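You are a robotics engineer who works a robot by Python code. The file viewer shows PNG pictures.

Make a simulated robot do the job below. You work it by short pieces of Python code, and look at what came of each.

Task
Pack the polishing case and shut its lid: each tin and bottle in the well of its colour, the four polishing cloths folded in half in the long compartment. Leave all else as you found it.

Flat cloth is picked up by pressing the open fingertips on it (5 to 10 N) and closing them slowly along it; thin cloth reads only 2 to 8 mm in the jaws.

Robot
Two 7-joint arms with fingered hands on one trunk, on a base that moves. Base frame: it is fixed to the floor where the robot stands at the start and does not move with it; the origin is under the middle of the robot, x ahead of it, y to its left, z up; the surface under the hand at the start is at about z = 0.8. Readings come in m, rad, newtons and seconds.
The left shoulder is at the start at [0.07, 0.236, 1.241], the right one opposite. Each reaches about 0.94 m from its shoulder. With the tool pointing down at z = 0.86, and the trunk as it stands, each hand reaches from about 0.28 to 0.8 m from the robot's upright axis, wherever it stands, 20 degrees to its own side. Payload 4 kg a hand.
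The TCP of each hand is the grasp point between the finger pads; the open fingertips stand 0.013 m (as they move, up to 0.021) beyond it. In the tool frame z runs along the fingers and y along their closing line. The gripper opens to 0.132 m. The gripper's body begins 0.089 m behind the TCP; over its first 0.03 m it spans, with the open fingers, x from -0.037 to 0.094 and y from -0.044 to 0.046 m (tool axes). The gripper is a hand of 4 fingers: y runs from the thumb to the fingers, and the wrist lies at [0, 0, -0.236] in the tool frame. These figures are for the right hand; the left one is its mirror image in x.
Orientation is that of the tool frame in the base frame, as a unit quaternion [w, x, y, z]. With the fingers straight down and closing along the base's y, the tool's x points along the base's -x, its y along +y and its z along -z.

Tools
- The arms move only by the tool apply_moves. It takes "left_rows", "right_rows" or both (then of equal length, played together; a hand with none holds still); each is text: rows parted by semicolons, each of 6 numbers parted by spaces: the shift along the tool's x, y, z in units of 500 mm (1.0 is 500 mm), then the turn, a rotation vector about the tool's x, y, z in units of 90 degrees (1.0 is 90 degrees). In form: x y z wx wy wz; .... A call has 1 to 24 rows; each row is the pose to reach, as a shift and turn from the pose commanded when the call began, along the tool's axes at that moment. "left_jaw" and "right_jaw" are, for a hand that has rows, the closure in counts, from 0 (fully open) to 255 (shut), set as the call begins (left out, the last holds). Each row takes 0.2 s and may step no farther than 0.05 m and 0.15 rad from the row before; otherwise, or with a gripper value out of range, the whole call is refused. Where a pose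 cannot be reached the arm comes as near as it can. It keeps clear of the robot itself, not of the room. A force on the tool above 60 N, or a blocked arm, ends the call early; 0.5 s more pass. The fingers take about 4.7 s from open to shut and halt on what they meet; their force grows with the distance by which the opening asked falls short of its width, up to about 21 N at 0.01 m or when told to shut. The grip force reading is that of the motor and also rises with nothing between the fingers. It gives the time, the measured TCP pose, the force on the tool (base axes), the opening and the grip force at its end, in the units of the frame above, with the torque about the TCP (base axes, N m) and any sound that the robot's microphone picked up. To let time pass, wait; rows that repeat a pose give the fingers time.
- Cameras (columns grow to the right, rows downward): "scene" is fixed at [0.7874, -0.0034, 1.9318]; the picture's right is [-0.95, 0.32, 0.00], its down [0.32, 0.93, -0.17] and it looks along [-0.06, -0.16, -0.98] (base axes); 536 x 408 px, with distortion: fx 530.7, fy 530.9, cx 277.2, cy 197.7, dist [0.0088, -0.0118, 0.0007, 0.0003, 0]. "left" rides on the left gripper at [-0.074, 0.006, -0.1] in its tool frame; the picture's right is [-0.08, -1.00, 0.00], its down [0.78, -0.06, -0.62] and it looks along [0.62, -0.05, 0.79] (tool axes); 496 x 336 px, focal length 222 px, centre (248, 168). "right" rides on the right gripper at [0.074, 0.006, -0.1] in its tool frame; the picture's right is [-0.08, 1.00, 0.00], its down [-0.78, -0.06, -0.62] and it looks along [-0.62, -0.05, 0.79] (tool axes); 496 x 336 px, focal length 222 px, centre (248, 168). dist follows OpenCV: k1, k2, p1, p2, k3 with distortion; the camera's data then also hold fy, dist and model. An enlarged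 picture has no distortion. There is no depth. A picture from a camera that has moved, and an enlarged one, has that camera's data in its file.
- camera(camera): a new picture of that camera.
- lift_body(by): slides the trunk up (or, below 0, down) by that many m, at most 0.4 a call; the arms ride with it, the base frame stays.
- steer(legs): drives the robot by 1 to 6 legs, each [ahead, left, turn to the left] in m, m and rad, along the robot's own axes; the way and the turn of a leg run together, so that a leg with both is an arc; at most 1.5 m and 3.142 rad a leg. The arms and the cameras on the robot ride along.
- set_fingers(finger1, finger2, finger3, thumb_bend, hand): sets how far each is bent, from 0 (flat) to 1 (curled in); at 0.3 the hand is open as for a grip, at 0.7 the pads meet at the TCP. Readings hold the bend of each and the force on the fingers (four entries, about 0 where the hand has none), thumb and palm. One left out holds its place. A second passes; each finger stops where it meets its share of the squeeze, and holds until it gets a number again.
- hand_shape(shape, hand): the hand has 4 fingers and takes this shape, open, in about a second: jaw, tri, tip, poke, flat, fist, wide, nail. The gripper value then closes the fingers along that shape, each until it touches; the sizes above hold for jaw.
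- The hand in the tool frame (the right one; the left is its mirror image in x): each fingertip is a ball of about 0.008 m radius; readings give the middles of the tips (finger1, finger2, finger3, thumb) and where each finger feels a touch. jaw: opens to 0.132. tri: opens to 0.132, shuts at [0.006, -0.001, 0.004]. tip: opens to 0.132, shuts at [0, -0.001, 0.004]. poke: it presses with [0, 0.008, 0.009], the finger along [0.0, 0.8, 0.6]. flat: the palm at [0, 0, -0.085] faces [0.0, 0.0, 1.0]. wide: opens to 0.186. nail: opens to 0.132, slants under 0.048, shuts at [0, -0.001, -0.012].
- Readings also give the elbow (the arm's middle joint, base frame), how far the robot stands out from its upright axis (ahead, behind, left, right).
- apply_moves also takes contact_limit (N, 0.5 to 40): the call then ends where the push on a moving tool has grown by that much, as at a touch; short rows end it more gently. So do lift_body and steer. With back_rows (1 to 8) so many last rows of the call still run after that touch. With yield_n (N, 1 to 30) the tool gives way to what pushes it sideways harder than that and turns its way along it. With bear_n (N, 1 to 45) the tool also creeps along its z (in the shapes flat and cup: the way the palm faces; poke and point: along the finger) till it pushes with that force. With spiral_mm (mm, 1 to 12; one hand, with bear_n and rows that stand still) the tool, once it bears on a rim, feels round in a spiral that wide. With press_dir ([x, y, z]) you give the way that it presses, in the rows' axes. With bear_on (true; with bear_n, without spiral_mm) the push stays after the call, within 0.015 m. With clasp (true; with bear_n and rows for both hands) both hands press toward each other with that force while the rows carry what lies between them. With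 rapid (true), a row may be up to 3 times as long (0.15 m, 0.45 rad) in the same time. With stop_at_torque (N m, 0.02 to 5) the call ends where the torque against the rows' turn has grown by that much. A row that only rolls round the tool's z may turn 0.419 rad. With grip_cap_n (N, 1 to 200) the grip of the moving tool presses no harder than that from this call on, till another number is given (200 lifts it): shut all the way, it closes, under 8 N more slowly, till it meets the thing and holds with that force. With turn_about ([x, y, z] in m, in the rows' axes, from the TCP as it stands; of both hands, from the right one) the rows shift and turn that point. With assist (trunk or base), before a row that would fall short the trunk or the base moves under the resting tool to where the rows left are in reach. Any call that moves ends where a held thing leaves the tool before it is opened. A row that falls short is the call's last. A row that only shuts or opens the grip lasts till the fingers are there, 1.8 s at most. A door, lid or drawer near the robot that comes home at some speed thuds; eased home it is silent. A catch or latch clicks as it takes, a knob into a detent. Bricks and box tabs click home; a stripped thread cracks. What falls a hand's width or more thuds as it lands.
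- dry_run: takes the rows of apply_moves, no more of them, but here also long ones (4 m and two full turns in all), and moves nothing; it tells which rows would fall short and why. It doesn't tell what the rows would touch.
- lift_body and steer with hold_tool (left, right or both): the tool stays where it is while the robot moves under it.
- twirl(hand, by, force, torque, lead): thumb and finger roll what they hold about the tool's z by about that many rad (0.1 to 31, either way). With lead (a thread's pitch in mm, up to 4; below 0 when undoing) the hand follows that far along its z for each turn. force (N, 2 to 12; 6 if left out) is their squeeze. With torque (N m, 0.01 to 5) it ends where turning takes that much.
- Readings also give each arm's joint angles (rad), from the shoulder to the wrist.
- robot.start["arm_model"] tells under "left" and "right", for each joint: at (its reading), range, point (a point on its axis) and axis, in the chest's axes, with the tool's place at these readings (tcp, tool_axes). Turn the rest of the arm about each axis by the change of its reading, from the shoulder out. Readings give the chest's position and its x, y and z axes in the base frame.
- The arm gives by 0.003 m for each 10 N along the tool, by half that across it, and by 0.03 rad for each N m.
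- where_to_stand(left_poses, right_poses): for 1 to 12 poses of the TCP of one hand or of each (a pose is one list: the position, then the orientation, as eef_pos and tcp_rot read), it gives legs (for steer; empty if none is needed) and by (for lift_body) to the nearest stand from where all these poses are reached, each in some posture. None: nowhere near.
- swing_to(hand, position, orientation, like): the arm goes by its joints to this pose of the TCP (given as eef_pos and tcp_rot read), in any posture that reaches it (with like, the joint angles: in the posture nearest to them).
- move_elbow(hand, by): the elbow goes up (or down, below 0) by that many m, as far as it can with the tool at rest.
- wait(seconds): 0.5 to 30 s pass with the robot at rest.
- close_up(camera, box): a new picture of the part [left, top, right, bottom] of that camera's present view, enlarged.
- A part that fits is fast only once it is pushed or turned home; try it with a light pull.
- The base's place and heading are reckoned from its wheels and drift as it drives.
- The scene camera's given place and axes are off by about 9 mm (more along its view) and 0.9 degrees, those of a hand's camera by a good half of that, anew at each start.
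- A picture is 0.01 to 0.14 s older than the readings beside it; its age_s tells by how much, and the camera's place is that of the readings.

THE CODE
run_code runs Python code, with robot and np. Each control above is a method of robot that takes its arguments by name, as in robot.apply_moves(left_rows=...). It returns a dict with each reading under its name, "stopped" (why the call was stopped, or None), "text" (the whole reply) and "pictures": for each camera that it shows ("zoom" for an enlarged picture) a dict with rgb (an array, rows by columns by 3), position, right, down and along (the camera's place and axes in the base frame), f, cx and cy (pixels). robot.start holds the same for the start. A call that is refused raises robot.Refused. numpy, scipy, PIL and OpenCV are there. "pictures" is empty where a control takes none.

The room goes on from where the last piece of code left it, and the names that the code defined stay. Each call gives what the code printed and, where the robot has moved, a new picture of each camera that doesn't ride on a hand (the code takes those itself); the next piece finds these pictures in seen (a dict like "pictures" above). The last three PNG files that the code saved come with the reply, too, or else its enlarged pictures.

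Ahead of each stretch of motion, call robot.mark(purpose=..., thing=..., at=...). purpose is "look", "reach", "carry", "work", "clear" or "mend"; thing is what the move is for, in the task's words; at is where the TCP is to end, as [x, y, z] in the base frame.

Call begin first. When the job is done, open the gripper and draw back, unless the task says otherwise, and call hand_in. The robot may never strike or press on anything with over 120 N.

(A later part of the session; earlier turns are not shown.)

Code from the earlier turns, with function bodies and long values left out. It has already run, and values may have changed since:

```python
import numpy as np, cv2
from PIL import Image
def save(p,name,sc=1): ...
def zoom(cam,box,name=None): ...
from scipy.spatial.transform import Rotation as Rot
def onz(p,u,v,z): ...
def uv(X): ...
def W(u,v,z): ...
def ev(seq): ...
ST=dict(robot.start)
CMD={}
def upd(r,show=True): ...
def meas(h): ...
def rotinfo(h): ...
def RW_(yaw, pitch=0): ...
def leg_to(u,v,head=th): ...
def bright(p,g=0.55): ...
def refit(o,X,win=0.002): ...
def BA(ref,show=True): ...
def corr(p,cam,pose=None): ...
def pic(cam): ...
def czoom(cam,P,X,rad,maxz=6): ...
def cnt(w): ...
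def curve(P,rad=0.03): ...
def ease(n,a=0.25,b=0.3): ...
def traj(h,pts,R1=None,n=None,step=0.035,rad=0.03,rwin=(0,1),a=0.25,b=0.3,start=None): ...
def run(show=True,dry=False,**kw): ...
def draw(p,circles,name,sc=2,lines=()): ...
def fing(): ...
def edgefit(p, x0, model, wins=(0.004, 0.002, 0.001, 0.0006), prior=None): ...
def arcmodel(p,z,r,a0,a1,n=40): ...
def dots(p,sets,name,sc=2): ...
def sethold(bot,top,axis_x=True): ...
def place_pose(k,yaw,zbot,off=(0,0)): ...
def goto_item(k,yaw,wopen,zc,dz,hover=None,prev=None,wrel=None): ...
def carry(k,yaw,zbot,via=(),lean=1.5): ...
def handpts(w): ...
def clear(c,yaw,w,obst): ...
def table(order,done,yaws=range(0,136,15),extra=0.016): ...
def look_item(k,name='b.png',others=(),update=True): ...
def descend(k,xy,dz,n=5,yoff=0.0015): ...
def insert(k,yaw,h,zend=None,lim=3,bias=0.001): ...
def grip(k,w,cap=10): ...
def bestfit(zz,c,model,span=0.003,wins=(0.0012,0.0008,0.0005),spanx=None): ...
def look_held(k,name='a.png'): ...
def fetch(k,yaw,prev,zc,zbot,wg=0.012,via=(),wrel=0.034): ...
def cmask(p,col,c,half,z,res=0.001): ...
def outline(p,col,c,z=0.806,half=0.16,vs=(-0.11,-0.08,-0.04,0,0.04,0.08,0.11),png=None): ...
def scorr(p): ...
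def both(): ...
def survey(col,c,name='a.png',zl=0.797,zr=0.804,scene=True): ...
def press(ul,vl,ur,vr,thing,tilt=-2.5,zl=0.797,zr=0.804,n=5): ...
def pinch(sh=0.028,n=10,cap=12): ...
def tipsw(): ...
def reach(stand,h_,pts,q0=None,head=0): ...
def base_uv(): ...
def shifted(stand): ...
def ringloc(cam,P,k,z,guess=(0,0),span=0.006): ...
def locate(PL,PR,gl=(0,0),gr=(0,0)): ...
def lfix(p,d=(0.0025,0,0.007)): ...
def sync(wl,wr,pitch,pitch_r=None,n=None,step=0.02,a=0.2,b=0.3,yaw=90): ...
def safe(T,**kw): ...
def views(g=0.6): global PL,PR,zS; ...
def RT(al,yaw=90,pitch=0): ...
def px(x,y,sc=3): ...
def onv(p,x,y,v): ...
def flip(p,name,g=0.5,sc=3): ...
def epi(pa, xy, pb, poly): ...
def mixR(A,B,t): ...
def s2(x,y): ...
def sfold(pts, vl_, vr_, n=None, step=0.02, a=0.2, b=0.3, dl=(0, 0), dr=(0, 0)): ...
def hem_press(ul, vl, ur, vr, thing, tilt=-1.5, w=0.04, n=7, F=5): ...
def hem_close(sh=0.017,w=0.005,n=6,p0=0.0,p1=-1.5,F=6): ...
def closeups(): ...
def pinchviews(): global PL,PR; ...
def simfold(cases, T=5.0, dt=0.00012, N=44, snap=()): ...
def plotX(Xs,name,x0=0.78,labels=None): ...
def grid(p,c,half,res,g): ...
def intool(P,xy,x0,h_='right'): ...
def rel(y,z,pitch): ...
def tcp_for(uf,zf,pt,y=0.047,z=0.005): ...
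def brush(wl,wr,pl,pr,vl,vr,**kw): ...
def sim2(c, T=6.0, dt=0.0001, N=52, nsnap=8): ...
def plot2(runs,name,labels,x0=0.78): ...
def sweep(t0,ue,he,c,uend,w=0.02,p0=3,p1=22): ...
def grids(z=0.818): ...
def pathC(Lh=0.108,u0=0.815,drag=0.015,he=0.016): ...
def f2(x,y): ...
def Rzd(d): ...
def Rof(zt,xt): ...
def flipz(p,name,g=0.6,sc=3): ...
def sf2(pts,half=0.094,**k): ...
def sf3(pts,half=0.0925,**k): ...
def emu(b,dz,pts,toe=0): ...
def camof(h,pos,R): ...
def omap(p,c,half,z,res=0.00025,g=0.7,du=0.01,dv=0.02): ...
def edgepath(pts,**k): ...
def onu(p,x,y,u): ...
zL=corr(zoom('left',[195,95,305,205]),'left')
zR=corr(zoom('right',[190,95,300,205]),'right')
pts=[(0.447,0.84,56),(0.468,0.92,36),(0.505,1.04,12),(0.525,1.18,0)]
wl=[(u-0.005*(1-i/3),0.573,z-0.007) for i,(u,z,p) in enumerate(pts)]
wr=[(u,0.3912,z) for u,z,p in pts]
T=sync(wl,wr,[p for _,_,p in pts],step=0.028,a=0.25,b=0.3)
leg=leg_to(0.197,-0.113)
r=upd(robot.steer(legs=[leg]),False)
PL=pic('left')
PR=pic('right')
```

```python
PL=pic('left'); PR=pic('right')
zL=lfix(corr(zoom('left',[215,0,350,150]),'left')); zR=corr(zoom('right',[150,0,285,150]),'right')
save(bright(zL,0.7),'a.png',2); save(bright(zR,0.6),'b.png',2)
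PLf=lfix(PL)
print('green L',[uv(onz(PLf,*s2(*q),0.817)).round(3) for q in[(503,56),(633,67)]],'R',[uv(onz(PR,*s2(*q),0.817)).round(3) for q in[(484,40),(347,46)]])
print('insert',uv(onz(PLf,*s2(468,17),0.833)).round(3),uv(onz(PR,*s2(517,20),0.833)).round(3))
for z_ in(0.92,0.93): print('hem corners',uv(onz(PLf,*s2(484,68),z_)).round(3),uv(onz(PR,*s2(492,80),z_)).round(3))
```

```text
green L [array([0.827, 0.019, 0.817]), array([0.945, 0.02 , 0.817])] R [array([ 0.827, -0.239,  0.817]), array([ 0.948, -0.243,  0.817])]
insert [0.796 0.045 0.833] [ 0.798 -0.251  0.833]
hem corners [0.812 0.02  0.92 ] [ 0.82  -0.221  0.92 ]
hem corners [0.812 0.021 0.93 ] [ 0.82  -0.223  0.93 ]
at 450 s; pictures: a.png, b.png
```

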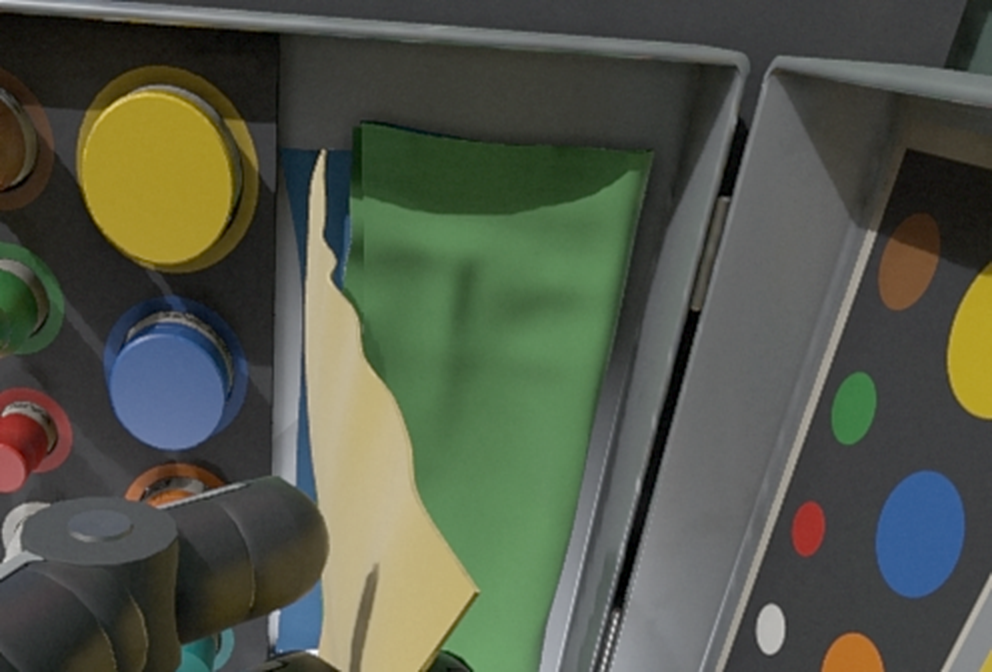

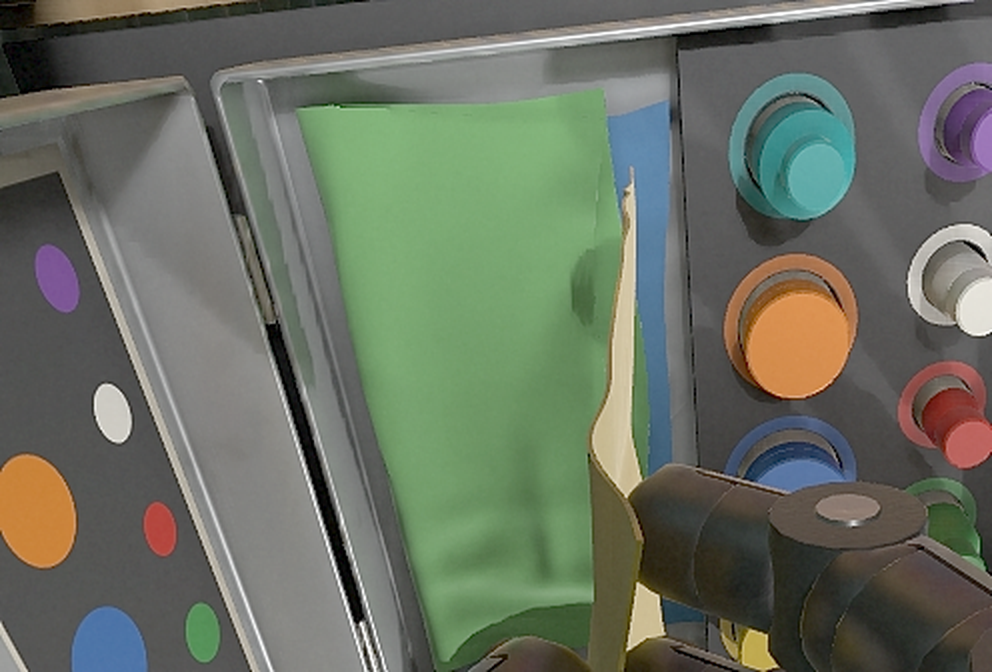

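```python
T1=sf3([(0.821,-0.110,1.10,0,0),(0.826,-0.111,1.074,0,0),(0.847,-0.111,1.051,3,0),(0.887,-0.111,1.010,10,0),(0.949,-0.111,0.947,20,0)],half=0.0912,step=0.02,a=0.15,b=0.25)
robot.mark(purpose='work',thing='yellow polishing cloth',at=list(W(0.846,-0.202,0.848)))
print(len(T1['left'])); r=safe(T1)
PL=pic('left'); PR=pic('right'); save(bright(PL,0.7),'a.png',2); save(bright(PR,0.6),'b.png',2)
```

```text
18
   left [ 0.9486 -0.0193  0.9413] F [0.5, 1.0, -0.2] w 0.0167 g 0.0 ff [0.1, 0.1, 0.1, 0.0, 0.0, 0.1]
   right [ 0.949  -0.2013  0.9478] F [-1.1, 0.6, 0.5] w 0.0165 g 0.0 ff [0.0, 0.0, 0.0, 0.1, 0.1, 0.0]
None 454.8
at 455 s; pictures: scene, a.png, b.png
```

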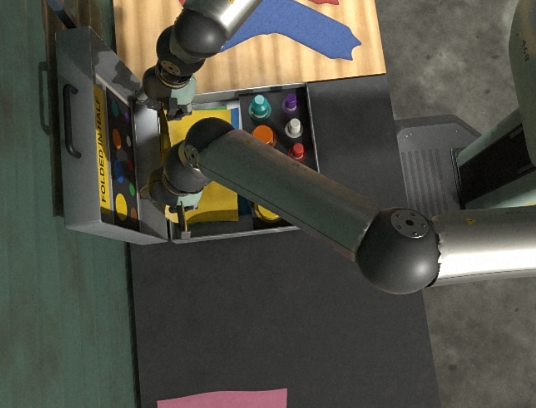

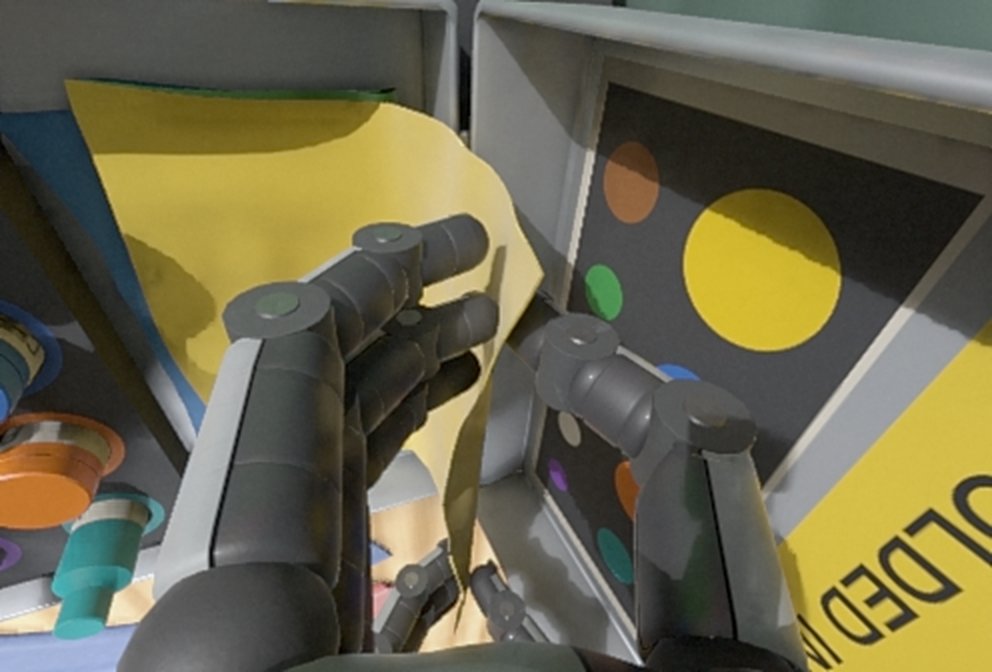

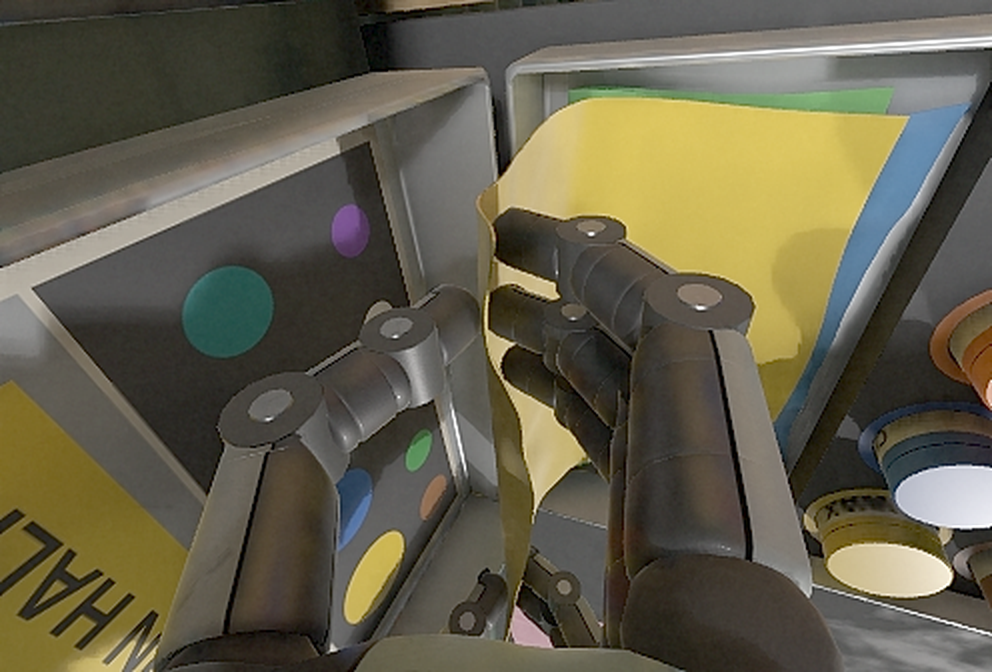

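```python
PLf=lfix(PL)
for q in [(65,80),(95,170),(130,265),(165,340),(203,403),(250,97),(380,102)]:
    print('L',q,uv(onz(PLf,*s2(*q),0.817)).round(3))
for q in [(909,115),(875,190),(845,260),(810,360),(778,425),(700,100),(600,98),(892,88),(570,90)]:
    print('R',q,uv(onz(PR,*s2(*q),0.817)).round(3))
```

```text
L (65, 80) [0.828 0.02  0.817]
L (95, 170) [ 0.824 -0.012  0.817]
L (130, 265) [ 0.821 -0.055  0.817]
L (165, 340) [ 0.82  -0.099  0.817]
L (203, 403) [ 0.823 -0.147  0.817]
L (250, 97) [0.887 0.015 0.817]
L (380, 102) [0.939 0.014 0.817]
R (909, 115) [ 0.821 -0.228  0.817]
R (875, 190) [ 0.821 -0.199  0.817]
R (845, 260) [ 0.821 -0.167  0.817]
R (810, 360) [ 0.817 -0.107  0.817]
R (778, 425) [ 0.818 -0.054  0.817]
R (700, 100) [ 0.895 -0.234  0.817]
R (600, 98) [ 0.937 -0.236  0.817]
R (892, 88) [ 0.83  -0.237  0.817]
R (570, 90) [ 0.951 -0.239  0.817]
at 455 s; pictures: none, as the robot has not moved
```

```python
T2=sf3([(0.927,-0.111,0.924,14,0),(0.892,-0.111,0.892,7,0),(0.866,-0.111,0.864,1,0),(0.853,-0.111,0.847,0,0)],half=0.0912,step=0.018,a=0.25,b=0.3)
r=safe(T2)
PL=pic('left'); PR=pic('right'); save(bright(PL,0.7),'a.png',2); save(bright(PR,0.6),'b.png',2)
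```

```text
left [ 0.853  -0.0197  0.8406] F [0.1, 0.2, -0.2] w 0.0168 g 0.0 ff [0.1, 0.0, 0.0, 0.0, 0.1, 0.0]
   right [ 0.853  -0.2018  0.8477] F [-1.3, 0.4, 0.4] w 0.0164 g 0.1 ff [0.0, 0.0, 0.1, 0.0, 0.0, 0.0]
None 457.9
at 458 s; pictures: scene, a.png, b.png
```

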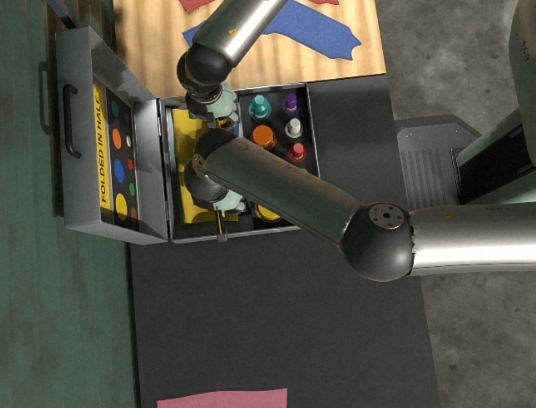

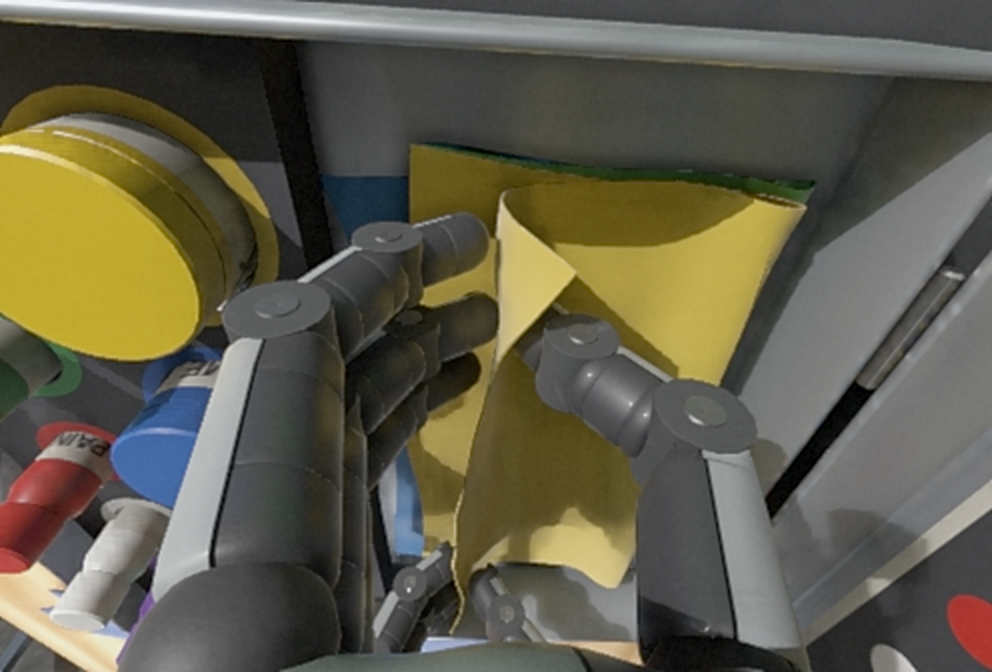

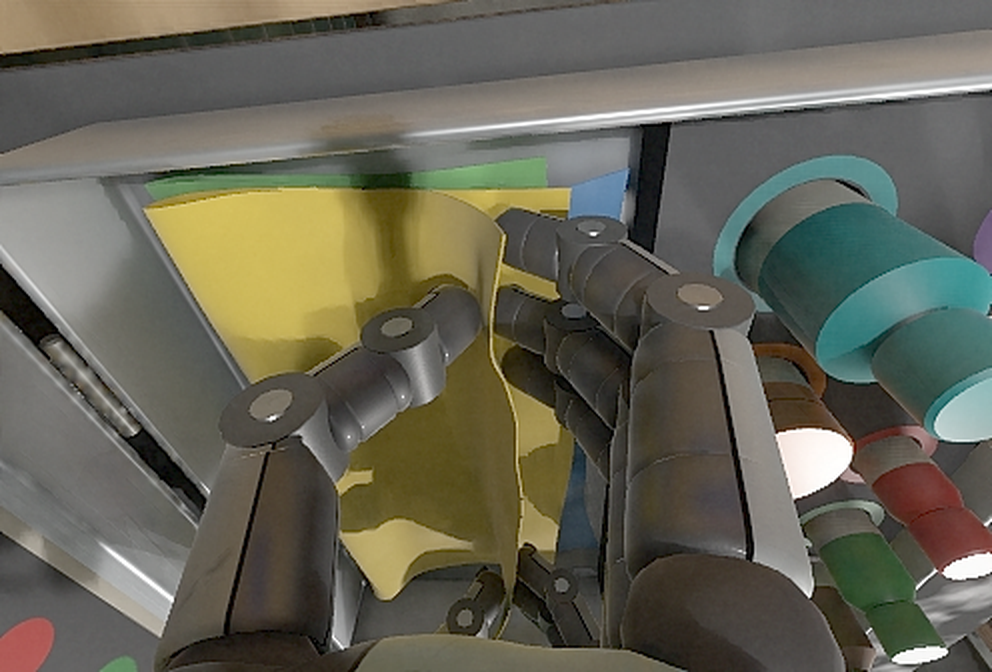

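```python
PLf=lfix(PL)
for q in [(805,205),(765,280),(722,380),(618,588),(411,145)]:
    print('L',q,uv(onz(PLf,*s2(*q),0.820)).round(3))
for q in [(145,207),(190,285),(250,385),(385,600),(570,188)]:
    print('R',q,uv(onz(PR,*s2(*q),0.820)).round(3))
closeups()
z6=corr(zoom('right',[225,255,295,335]),'right'); save(bright(z6,0.6),'a.png',2)
```

```text
L (805, 205) [0.946 0.013 0.82 ]
L (765, 280) [ 0.946 -0.014  0.82 ]
L (722, 380) [ 0.949 -0.061  0.82 ]
L (618, 588) [ 0.952 -0.251  0.82 ]
L (411, 145) [0.827 0.021 0.82 ]
R (145, 207) [ 0.953 -0.233  0.82 ]
R (190, 285) [ 0.953 -0.205  0.82 ]
R (250, 385) [ 0.953 -0.157  0.82 ]
R (385, 600) [0.945 0.054 0.82 ]
R (570, 188) [ 0.822 -0.229  0.82 ]
at 458 s; pictures: b.png, c.png, a.png
```

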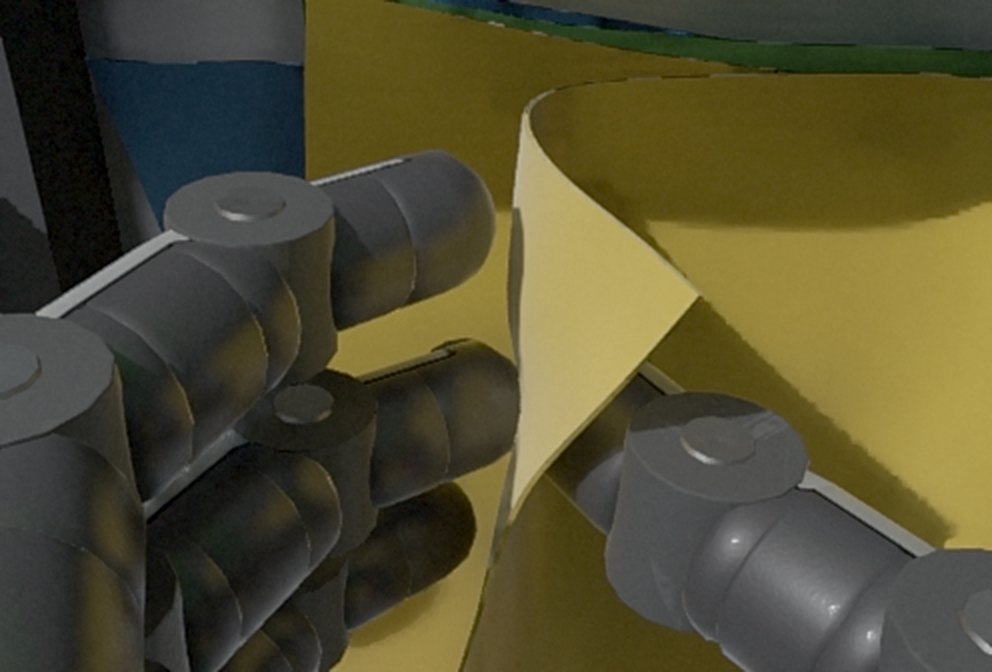

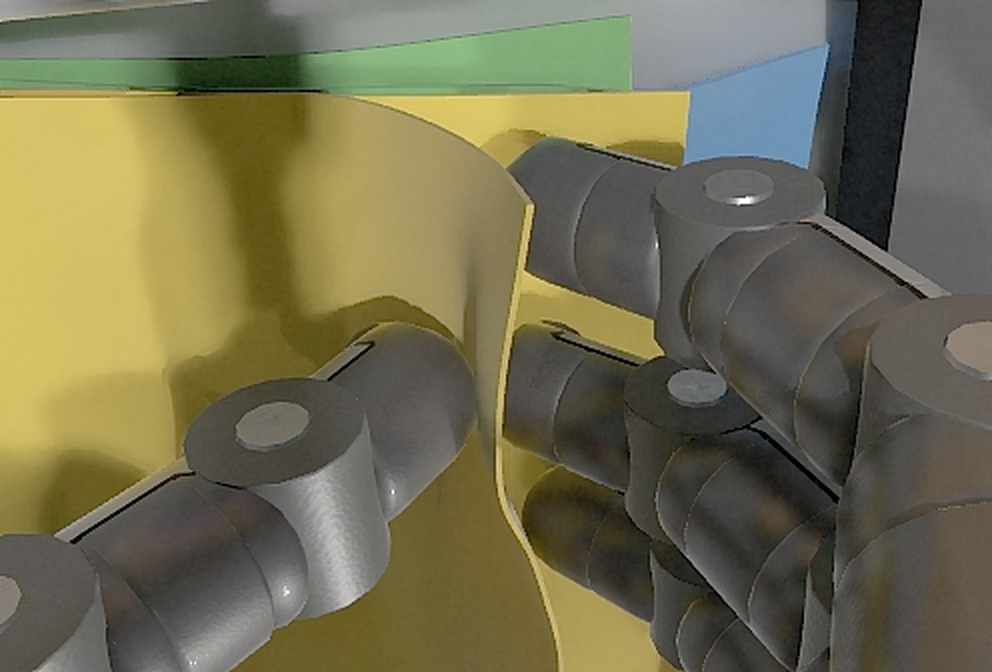

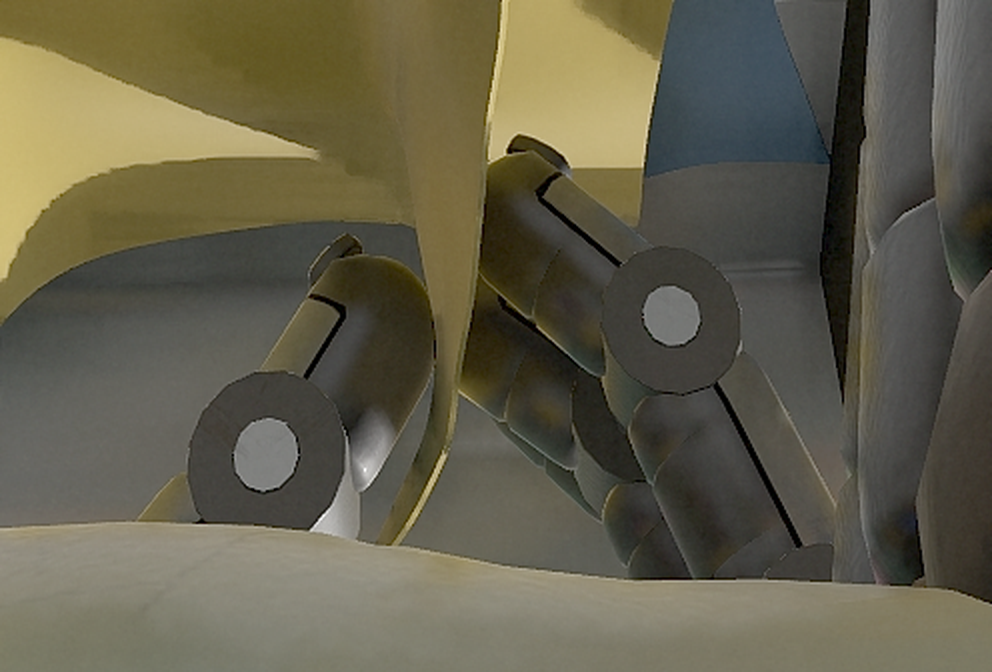

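```python
robot.mark(purpose='clear',thing='yellow polishing cloth',at=list(W(0.845,-0.202,0.95)))
Ta=sync([(0.843,-0.0198,0.845)],[(0.847,-0.2022,0.849)],[8],n=4,a=0.1,b=0.3)
sv=dict(CMD); CMD['left']=Ta['left'][-1]; CMD['right']=Ta['right'][-1]
Tb=sync([(0.836,-0.0198,0.87),(0.84,-0.0198,0.943)],[(0.841,-0.2022,0.877),(0.841,-0.2022,0.95)],[7,1.5],n=7,a=0.35,b=0.3)
CMD.update(sv)
T={h:Ta[h]+Tb[h] for h in Ta}
r=safe(T,left_jaw=cnt(0.028),right_jaw=cnt(0.028))
PL=pic('left'); PR=pic('right'); save(bright(PL,0.7),'b.png',2); save(bright(PR,0.6),'c.png',2); grids(0.82)
```

```text
left [ 0.8404 -0.02    0.9423] F [0.3, 0.6, 0.0] w 0.0272 g 0.1 ff [0.1, 0.0, 0.0, 0.0, 0.0, 0.0]
   right [ 0.8405 -0.2018  0.9512] F [-1.4, 0.4, 0.5] w 0.0289 g 0.2 ff [0.0, 0.0, 0.1, 0.0, 0.0, 0.1]
None 461.4
at 461 s; pictures: scene, b.png, c.png, a.png
```

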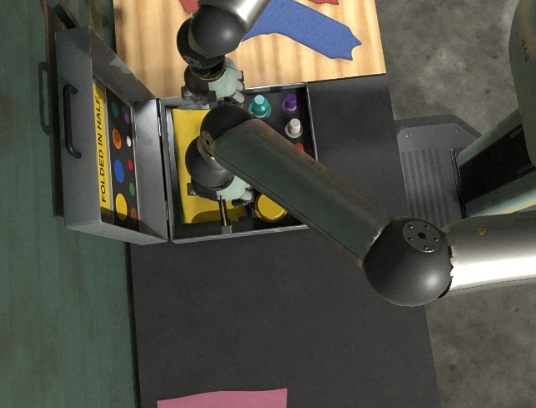

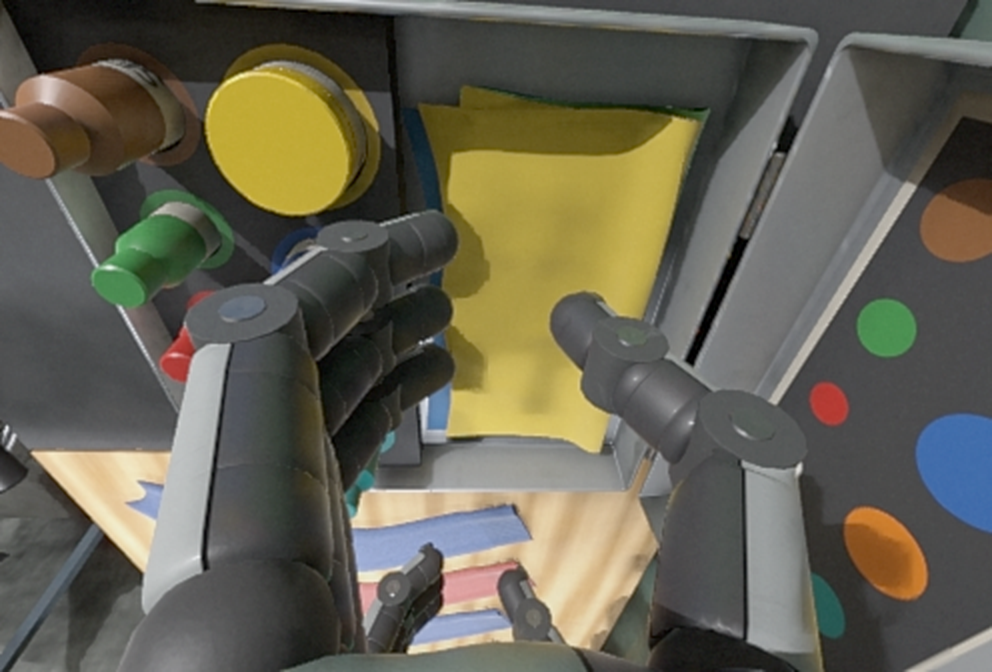

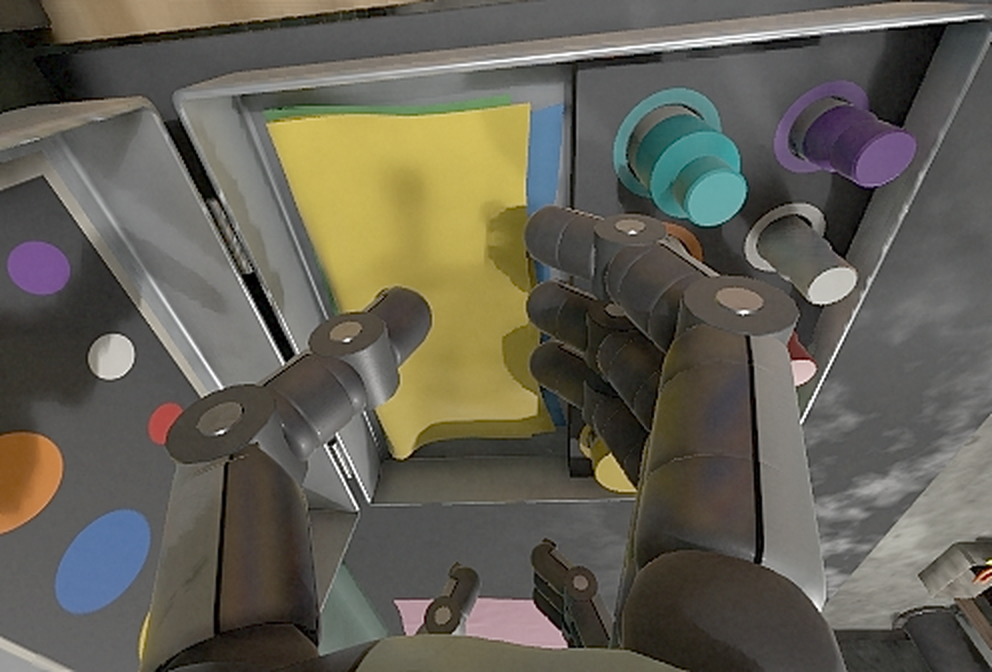

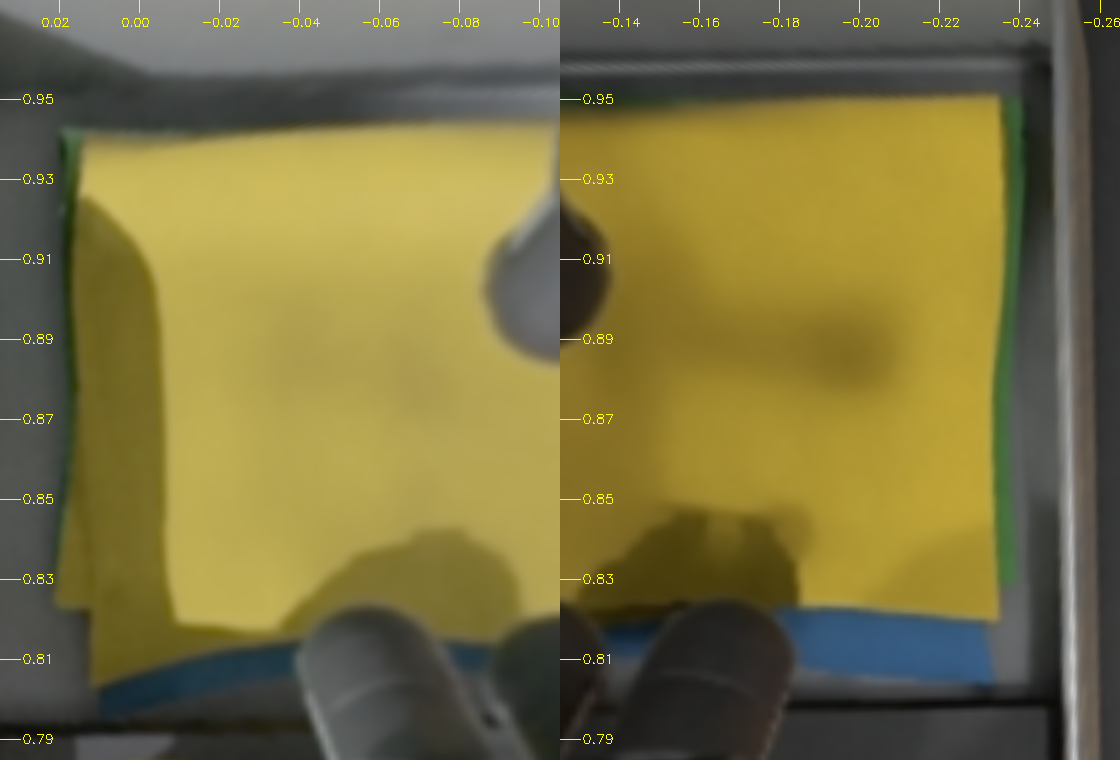

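```python
robot.mark(purpose='reach',thing='pink polishing cloth',at=list(W(0.825,0.395,0.95)))
leg=leg_to(0.185,0.495); print(leg)
r=upd(robot.steer(legs=[leg]),False); both(); print(r['stopped'],r['clock'],base_uv(),ST['robot x, y, heading'],ST['chest position'])
for h_ in('left','right'): CMD[h_]=meas(h_)
PL=pic('left'); PR=pic('right'); save(bright(PL,0.8),'b.png',2); save(bright(PR,0.7),'c.png',2)
```

```text
[-0.01361406152306997, 0.5948361950381202, -0.006439510239319546]
   left [0.8242 0.5725 0.9426] F [0.3, 0.3, -0.2] w 0.0272 g 0.1 ff [0.0, 0.1, 0.1, 0.0, 0.0, 0.0]
   right [0.8237 0.3905 0.9511] F [-1.2, 0.7, 0.5] w 0.0289 g 0.1 ff [0.0, 0.1, 0.0, 0.0, 0.0, 0.0]
None 465.2 [0.1859 0.492 ] [0.2841, 0.4426, -0.208] [0.2882, 0.4442, 1.2344]
at 465 s; pictures: scene, b.png, c.png
```

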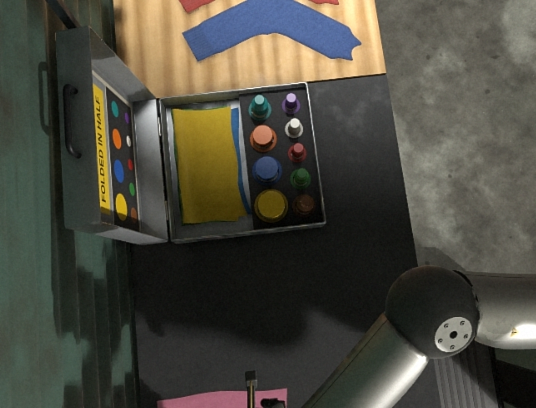

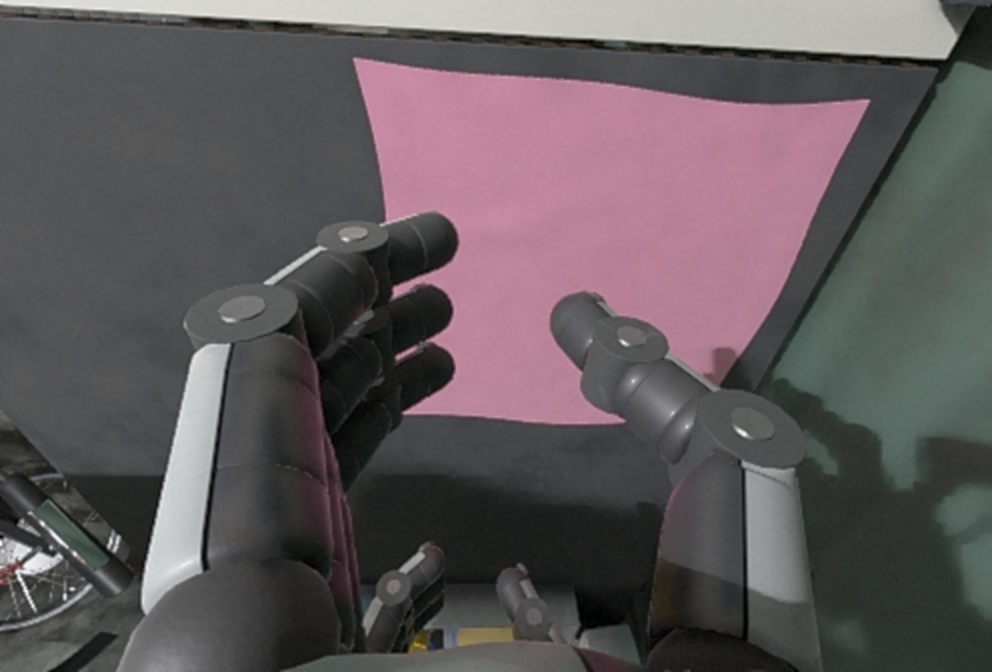

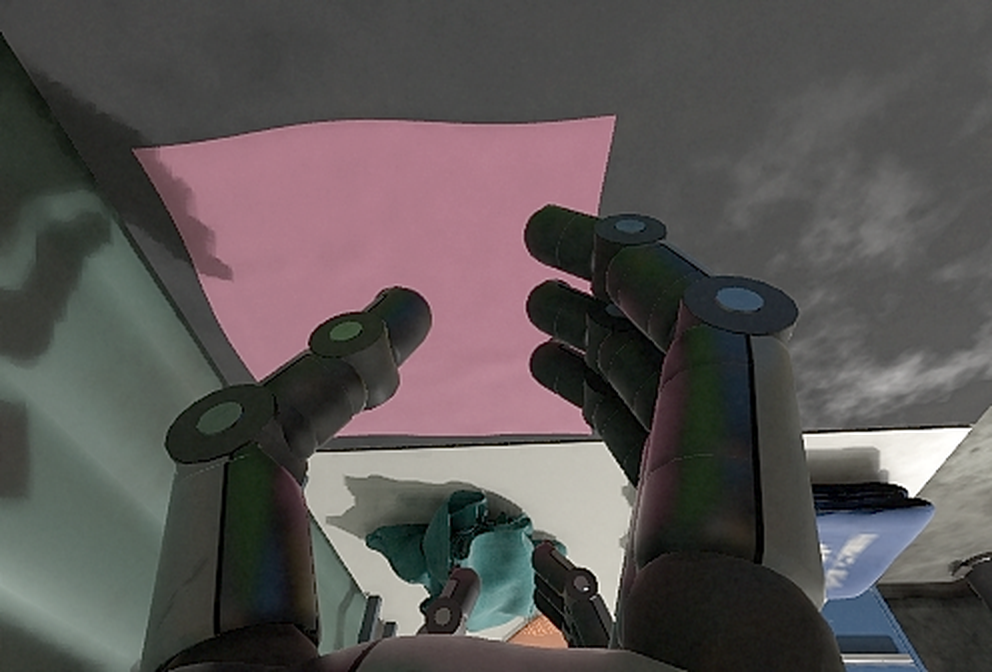

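```python
for q in [(354,58),(368,110),(380,170),(386,220),(870,100),(620,84)]: print('L',q,uv(onz(PL,*s2(*q),0.798)).round(4))
for q in [(0,18),(400,38),(930,68),(2,415),(60,475)]: print('Ledge',q,uv(onz(PL,*s2(*q),0.797)).round(4))
for q in [(616,115),(607,165),(598,213),(132,150),(340,120),(592,433)]: print('R',q,uv(onz(PR,*s2(*q),0.805)).round(4))
for q in [(990,410),(970,425)]: print('Redge',q,uv(onz(PR,*s2(*q),0.804)).round(4))
```

```text
L (354, 58) [0.7563 0.6194 0.798 ]
L (368, 110) [0.7606 0.5974 0.798 ]
L (380, 170) [0.764  0.5679 0.798 ]
L (386, 220) [0.7649 0.5393 0.798 ]
L (870, 100) [1.0157 0.6191 0.798 ]
L (620, 84) [0.8851 0.6174 0.798 ]
Ledge (0, 18) [0.6029 0.6237 0.797 ]
Ledge (400, 38) [0.7782 0.6287 0.797 ]
Ledge (930, 68) [1.0384 0.6347 0.797 ]
Ledge (2, 415) [0.4536 0.3588 0.797 ]
Ledge (60, 475) [0.457  0.2798 0.797 ]
R (616, 115) [0.759  0.3691 0.805 ]
R (607, 165) [0.7618 0.3938 0.805 ]
R (598, 213) [0.765 0.421 0.805]
R (132, 150) [1.0231 0.3678 0.805 ]
R (340, 120) [0.9022 0.3612 0.805 ]
R (592, 433) [0.7583 0.6167 0.805 ]
Redge (990, 410) [0.4521 0.6021 0.804 ]
Redge (970, 425) [0.4574 0.6194 0.804 ]
at 465 s; pictures: none, as the robot has not moved
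```

```python
robot.mark(purpose='reach',thing='pink polishing cloth',at=list(W(0.826,0.399,0.819)))
T=dict(left=traj('left',[(0.825,0.588,0.85),(0.825,0.588,0.8138)],RW_(90,1.5),n=8,rad=0.02,b=0.5),right=traj('right',[(0.826,0.399,0.857),(0.826,0.399,0.8213)],RW_(90,1.5),n=8,rad=0.02,b=0.5))
r=safe(T,left_jaw=cnt(0.04),right_jaw=cnt(0.04)); f0={h_:np.array(r[h_+'_ft_force']) for h_ in T}
robot.mark(purpose='work',thing='pink polishing cloth',at=list(W(0.494,0.387,0.819)))
try:
    r=run(left=[CMD['left']]*3,right=[CMD['right']]*3,bear_n=4,bear_on=True,show=False)
except robot.Refused as e:
    print('refused',e)
both(); print(r['stopped'],r['clock']); print([l for l in r['text'].split('\n') if 'push' in l or 'bear' in l])
for h_ in T: print(h_,uv(np.array(r[h_+'_ft_force'])-f0[h_]))
tipsw()
zL=corr(zoom('left',[110,70,270,180]),'left'); zR=corr(zoom('right',[220,70,380,180]),'right')
Image.fromarray(np.hstack([bright(zL,0.9)['rgb'],bright(zR,0.7)['rgb']])).resize((1488,504),Image.LANCZOS).save('a.png')
```

```text
left [0.8247 0.5876 0.8139] F [0.6, -0.1, 0.1] w 0.0385 g 0.1 ff [0.1, 0.0, 0.1, 0.0, 0.0, 0.0]
   right [0.826  0.3988 0.8212] F [-1.3, 0.4, 0.6] w 0.0403 g 0.0 ff [0.0, 0.0, 0.1, 0.0, 0.1, 0.0]
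None 467.3
   left [0.8254 0.5878 0.812 ] F [0.1, 0.4, 3.7] w 0.0393 g 0.2 ff [0.0, 0.0, 0.0, 0.0, 0.0, 0.1]
   right [0.8259 0.399  0.8195] F [-1.3, 1.2, 4.9] w 0.0401 g 0.0 ff [0.1, 0.0, 0.0, 0.0, 0.1, 0.0]
None 468.4
[]
left [-0.593   0.3851  3.6   ]
right [-0.1663  0.7825  4.3   ]
left finger2 [0.7977 0.5875 0.8061] thumb [0.856  0.5872 0.8083]
right finger2 [0.7993 0.3991 0.8136] thumb [0.8563 0.3989 0.8163]
at 468 s; pictures: scene, a.png
```

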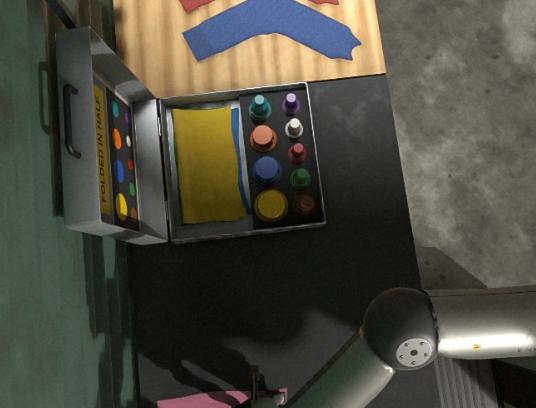

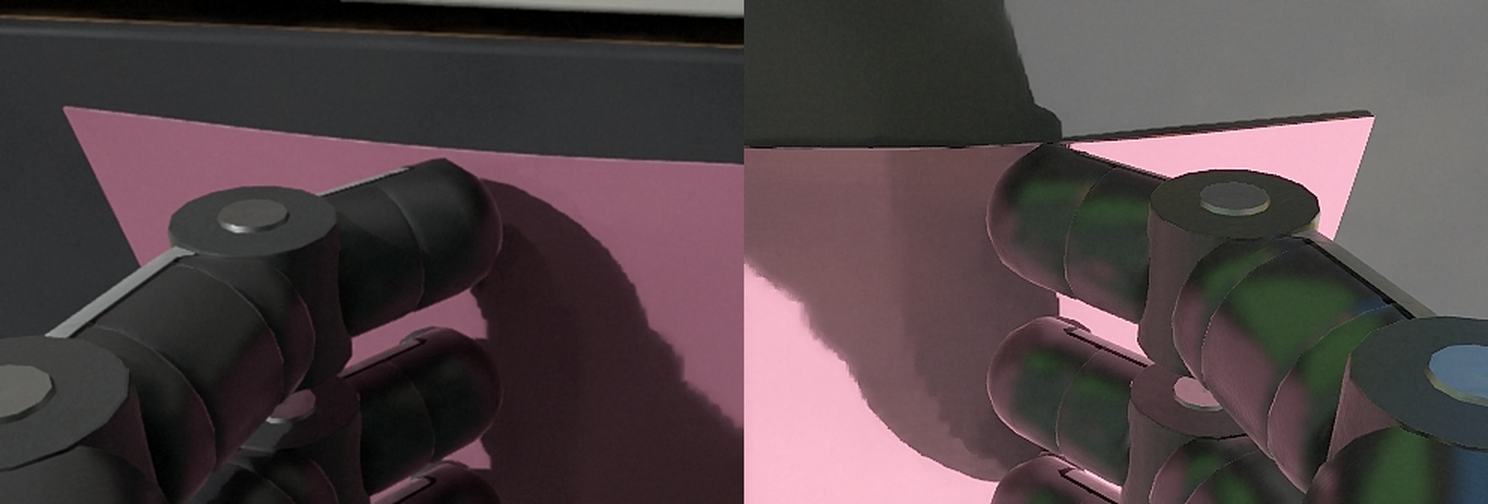

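```python
r=upd(robot.steer(legs=[[-0.285,-0.012,0.0]]),False); both(); print(r['stopped'],r['clock'],base_uv(),ST['robot x, y, heading'],ST['chest position'])
print([l for l in r['text'].split('\n') if not any(l.startswith(k+':') for k in r.keys())])
for h_ in('left','right'): CMD[h_]=meas(h_)
PL=pic('left'); PR=pic('right'); save(bright(PL,0.8),'b.png',2); save(bright(PR,0.7),'c.png',2)
```

```text
left [0.5406 0.5743 0.8119] F [-0.2, 0.6, 5.0] w 0.0399 g 0.0 ff [0.1, 0.0, 0.0, 0.1, 0.0, 0.0]
   right [0.5413 0.3859 0.8201] F [-2.9, 0.9, 6.0] w 0.0403 g 0.0 ff [0.1, 0.0, 0.1, 0.0, 0.0, 0.0]
None 470.9 [-0.0989  0.4803] [0.0031, 0.4904, -0.201] [0.0059, 0.4897, 1.2346]
[]
at 471 s; pictures: scene, b.png, c.png
```

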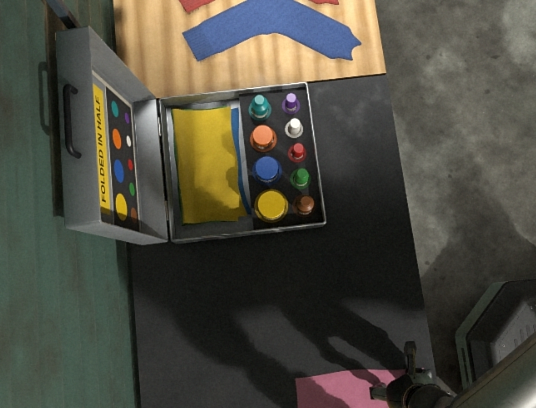

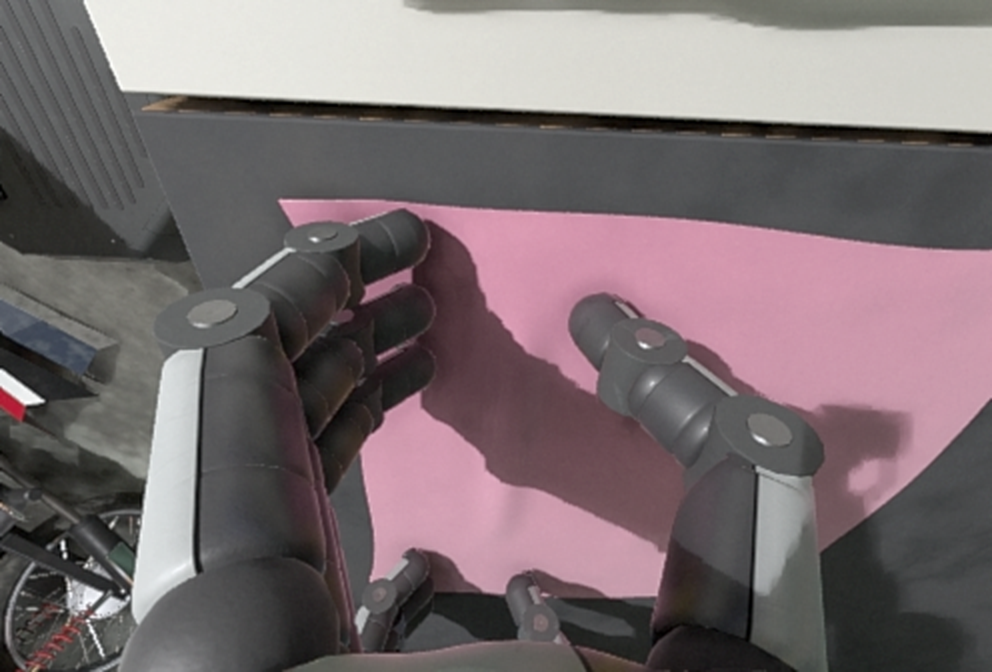

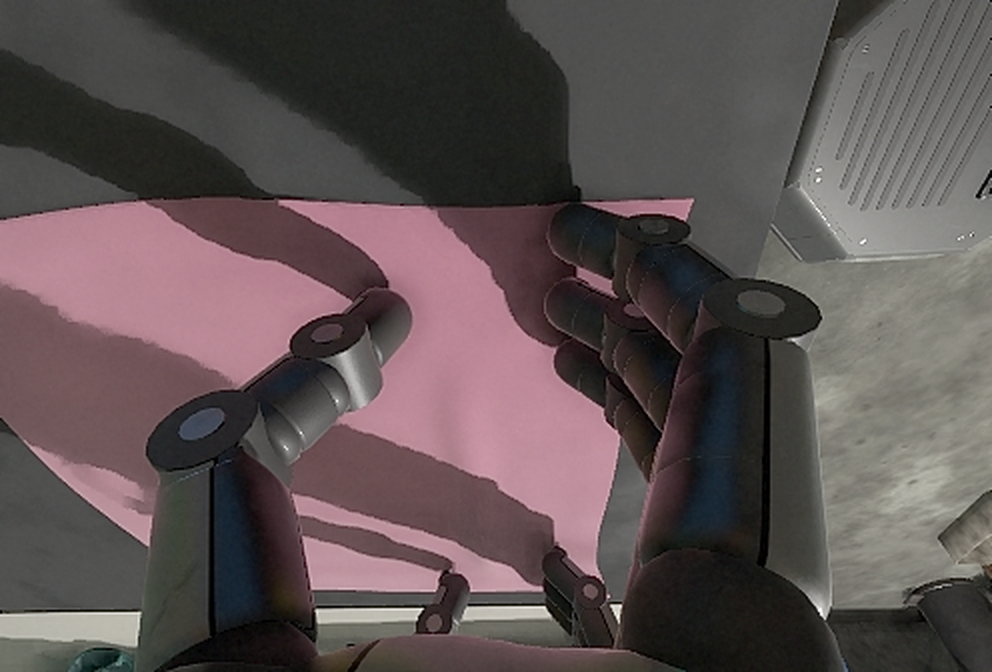

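```python
for q in [(278,198),(293,225),(362,455),(372,520),(372,575)]: print('L',q,uv(onz(PL,*s2(*q),0.798)).round(4))
for q in [(143,113),(170,195),(202,288)]: print('Ledge',q,uv(onz(PL,*s2(*q),0.7965)).round(4))
for q in [(694,198),(687,220),(620,440),(600,530),(599,575)]: print('R',q,uv(onz(PR,*s2(*q),0.805)).round(4))
for q in [(836,0),(800,130),(757,272)]: print('Redge',q,uv(onz(PR,*s2(*q),0.8035)).round(4))
tipsw()
```

```text
L (278, 198) [0.4786 0.6038 0.798 ]
L (293, 225) [0.481  0.5963 0.798 ]
L (362, 455) [0.4887 0.4947 0.798 ]
L (372, 520) [0.4879 0.4441 0.798 ]
L (372, 575) [0.4823 0.3859 0.798 ]
Ledge (143, 113) [0.4508 0.6222 0.7965]
Ledge (170, 195) [0.4498 0.6022 0.7965]
Ledge (202, 288) [0.4487 0.5731 0.7965]
R (694, 198) [0.479  0.3586 0.805 ]
R (687, 220) [0.4798 0.3649 0.805 ]
R (620, 440) [0.4895 0.46   0.805 ]
R (600, 530) [0.4931 0.5312 0.805 ]
R (599, 575) [0.4905 0.5813 0.805 ]
Redge (836, 0) [0.4568 0.3173 0.8035]
Redge (800, 130) [0.4557 0.3434 0.8035]
Redge (757, 272) [0.4551 0.3839 0.8035]
left finger2 [0.5129 0.574  0.806 ] thumb [0.5712 0.5737 0.8081]
right finger2 [0.5147 0.3859 0.8143] thumb [0.5717 0.3858 0.8167]
at 471 s; pictures: none, as the robot has not moved
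```

```python
T={}
for h_,d_ in(('left',0.0565),('right',0.0515)):
    c=uv(CMD[h_][0]); T[h_]=traj(h_,[c-[d_,0,0]],RW_(90,1.0),n=8,a=0.3,b=0.4)
r=run(**T,bear_n=4,show=False); both(); print(r['stopped'],r['clock']); tipsw()
PL=pic('left'); PR=pic('right')
zL=corr(zoom('left',[110,70,270,180]),'left'); zR=corr(zoom('right',[220,70,380,180]),'right')
save(bright(zL,0.9),'a.png',2); save(bright(zR,0.7),'b.png',2)
zL2=corr(zoom('left',[165,200,290,325]),'left'); zR2=corr(zoom('right',[215,200,340,325]),'right')
Image.fromarray(np.hstack([bright(zL2,0.9)['rgb'],bright(zR2,0.7)['rgb']])).resize((1488,504),Image.LANCZOS).save('c.png')
```

```text
left [0.4858 0.5747 0.8121] F [3.7, -0.5, 4.9] w 0.0397 g 0.1 ff [0.1, 0.0, 0.1, 0.0, 0.0, 0.1]
   right [0.4912 0.3859 0.8198] F [1.5, 0.2, 5.0] w 0.0398 g 0.1 ff [0.1, 0.1, 0.1, 0.0, 0.1, 0.0]
None 473.0
left finger2 [0.4567 0.575  0.8067] thumb [0.5164 0.5742 0.8083]
right finger2 [0.4633 0.3851 0.8134] thumb [0.5216 0.3858 0.8162]
at 473 s; pictures: scene, a.png, b.png, c.png
```

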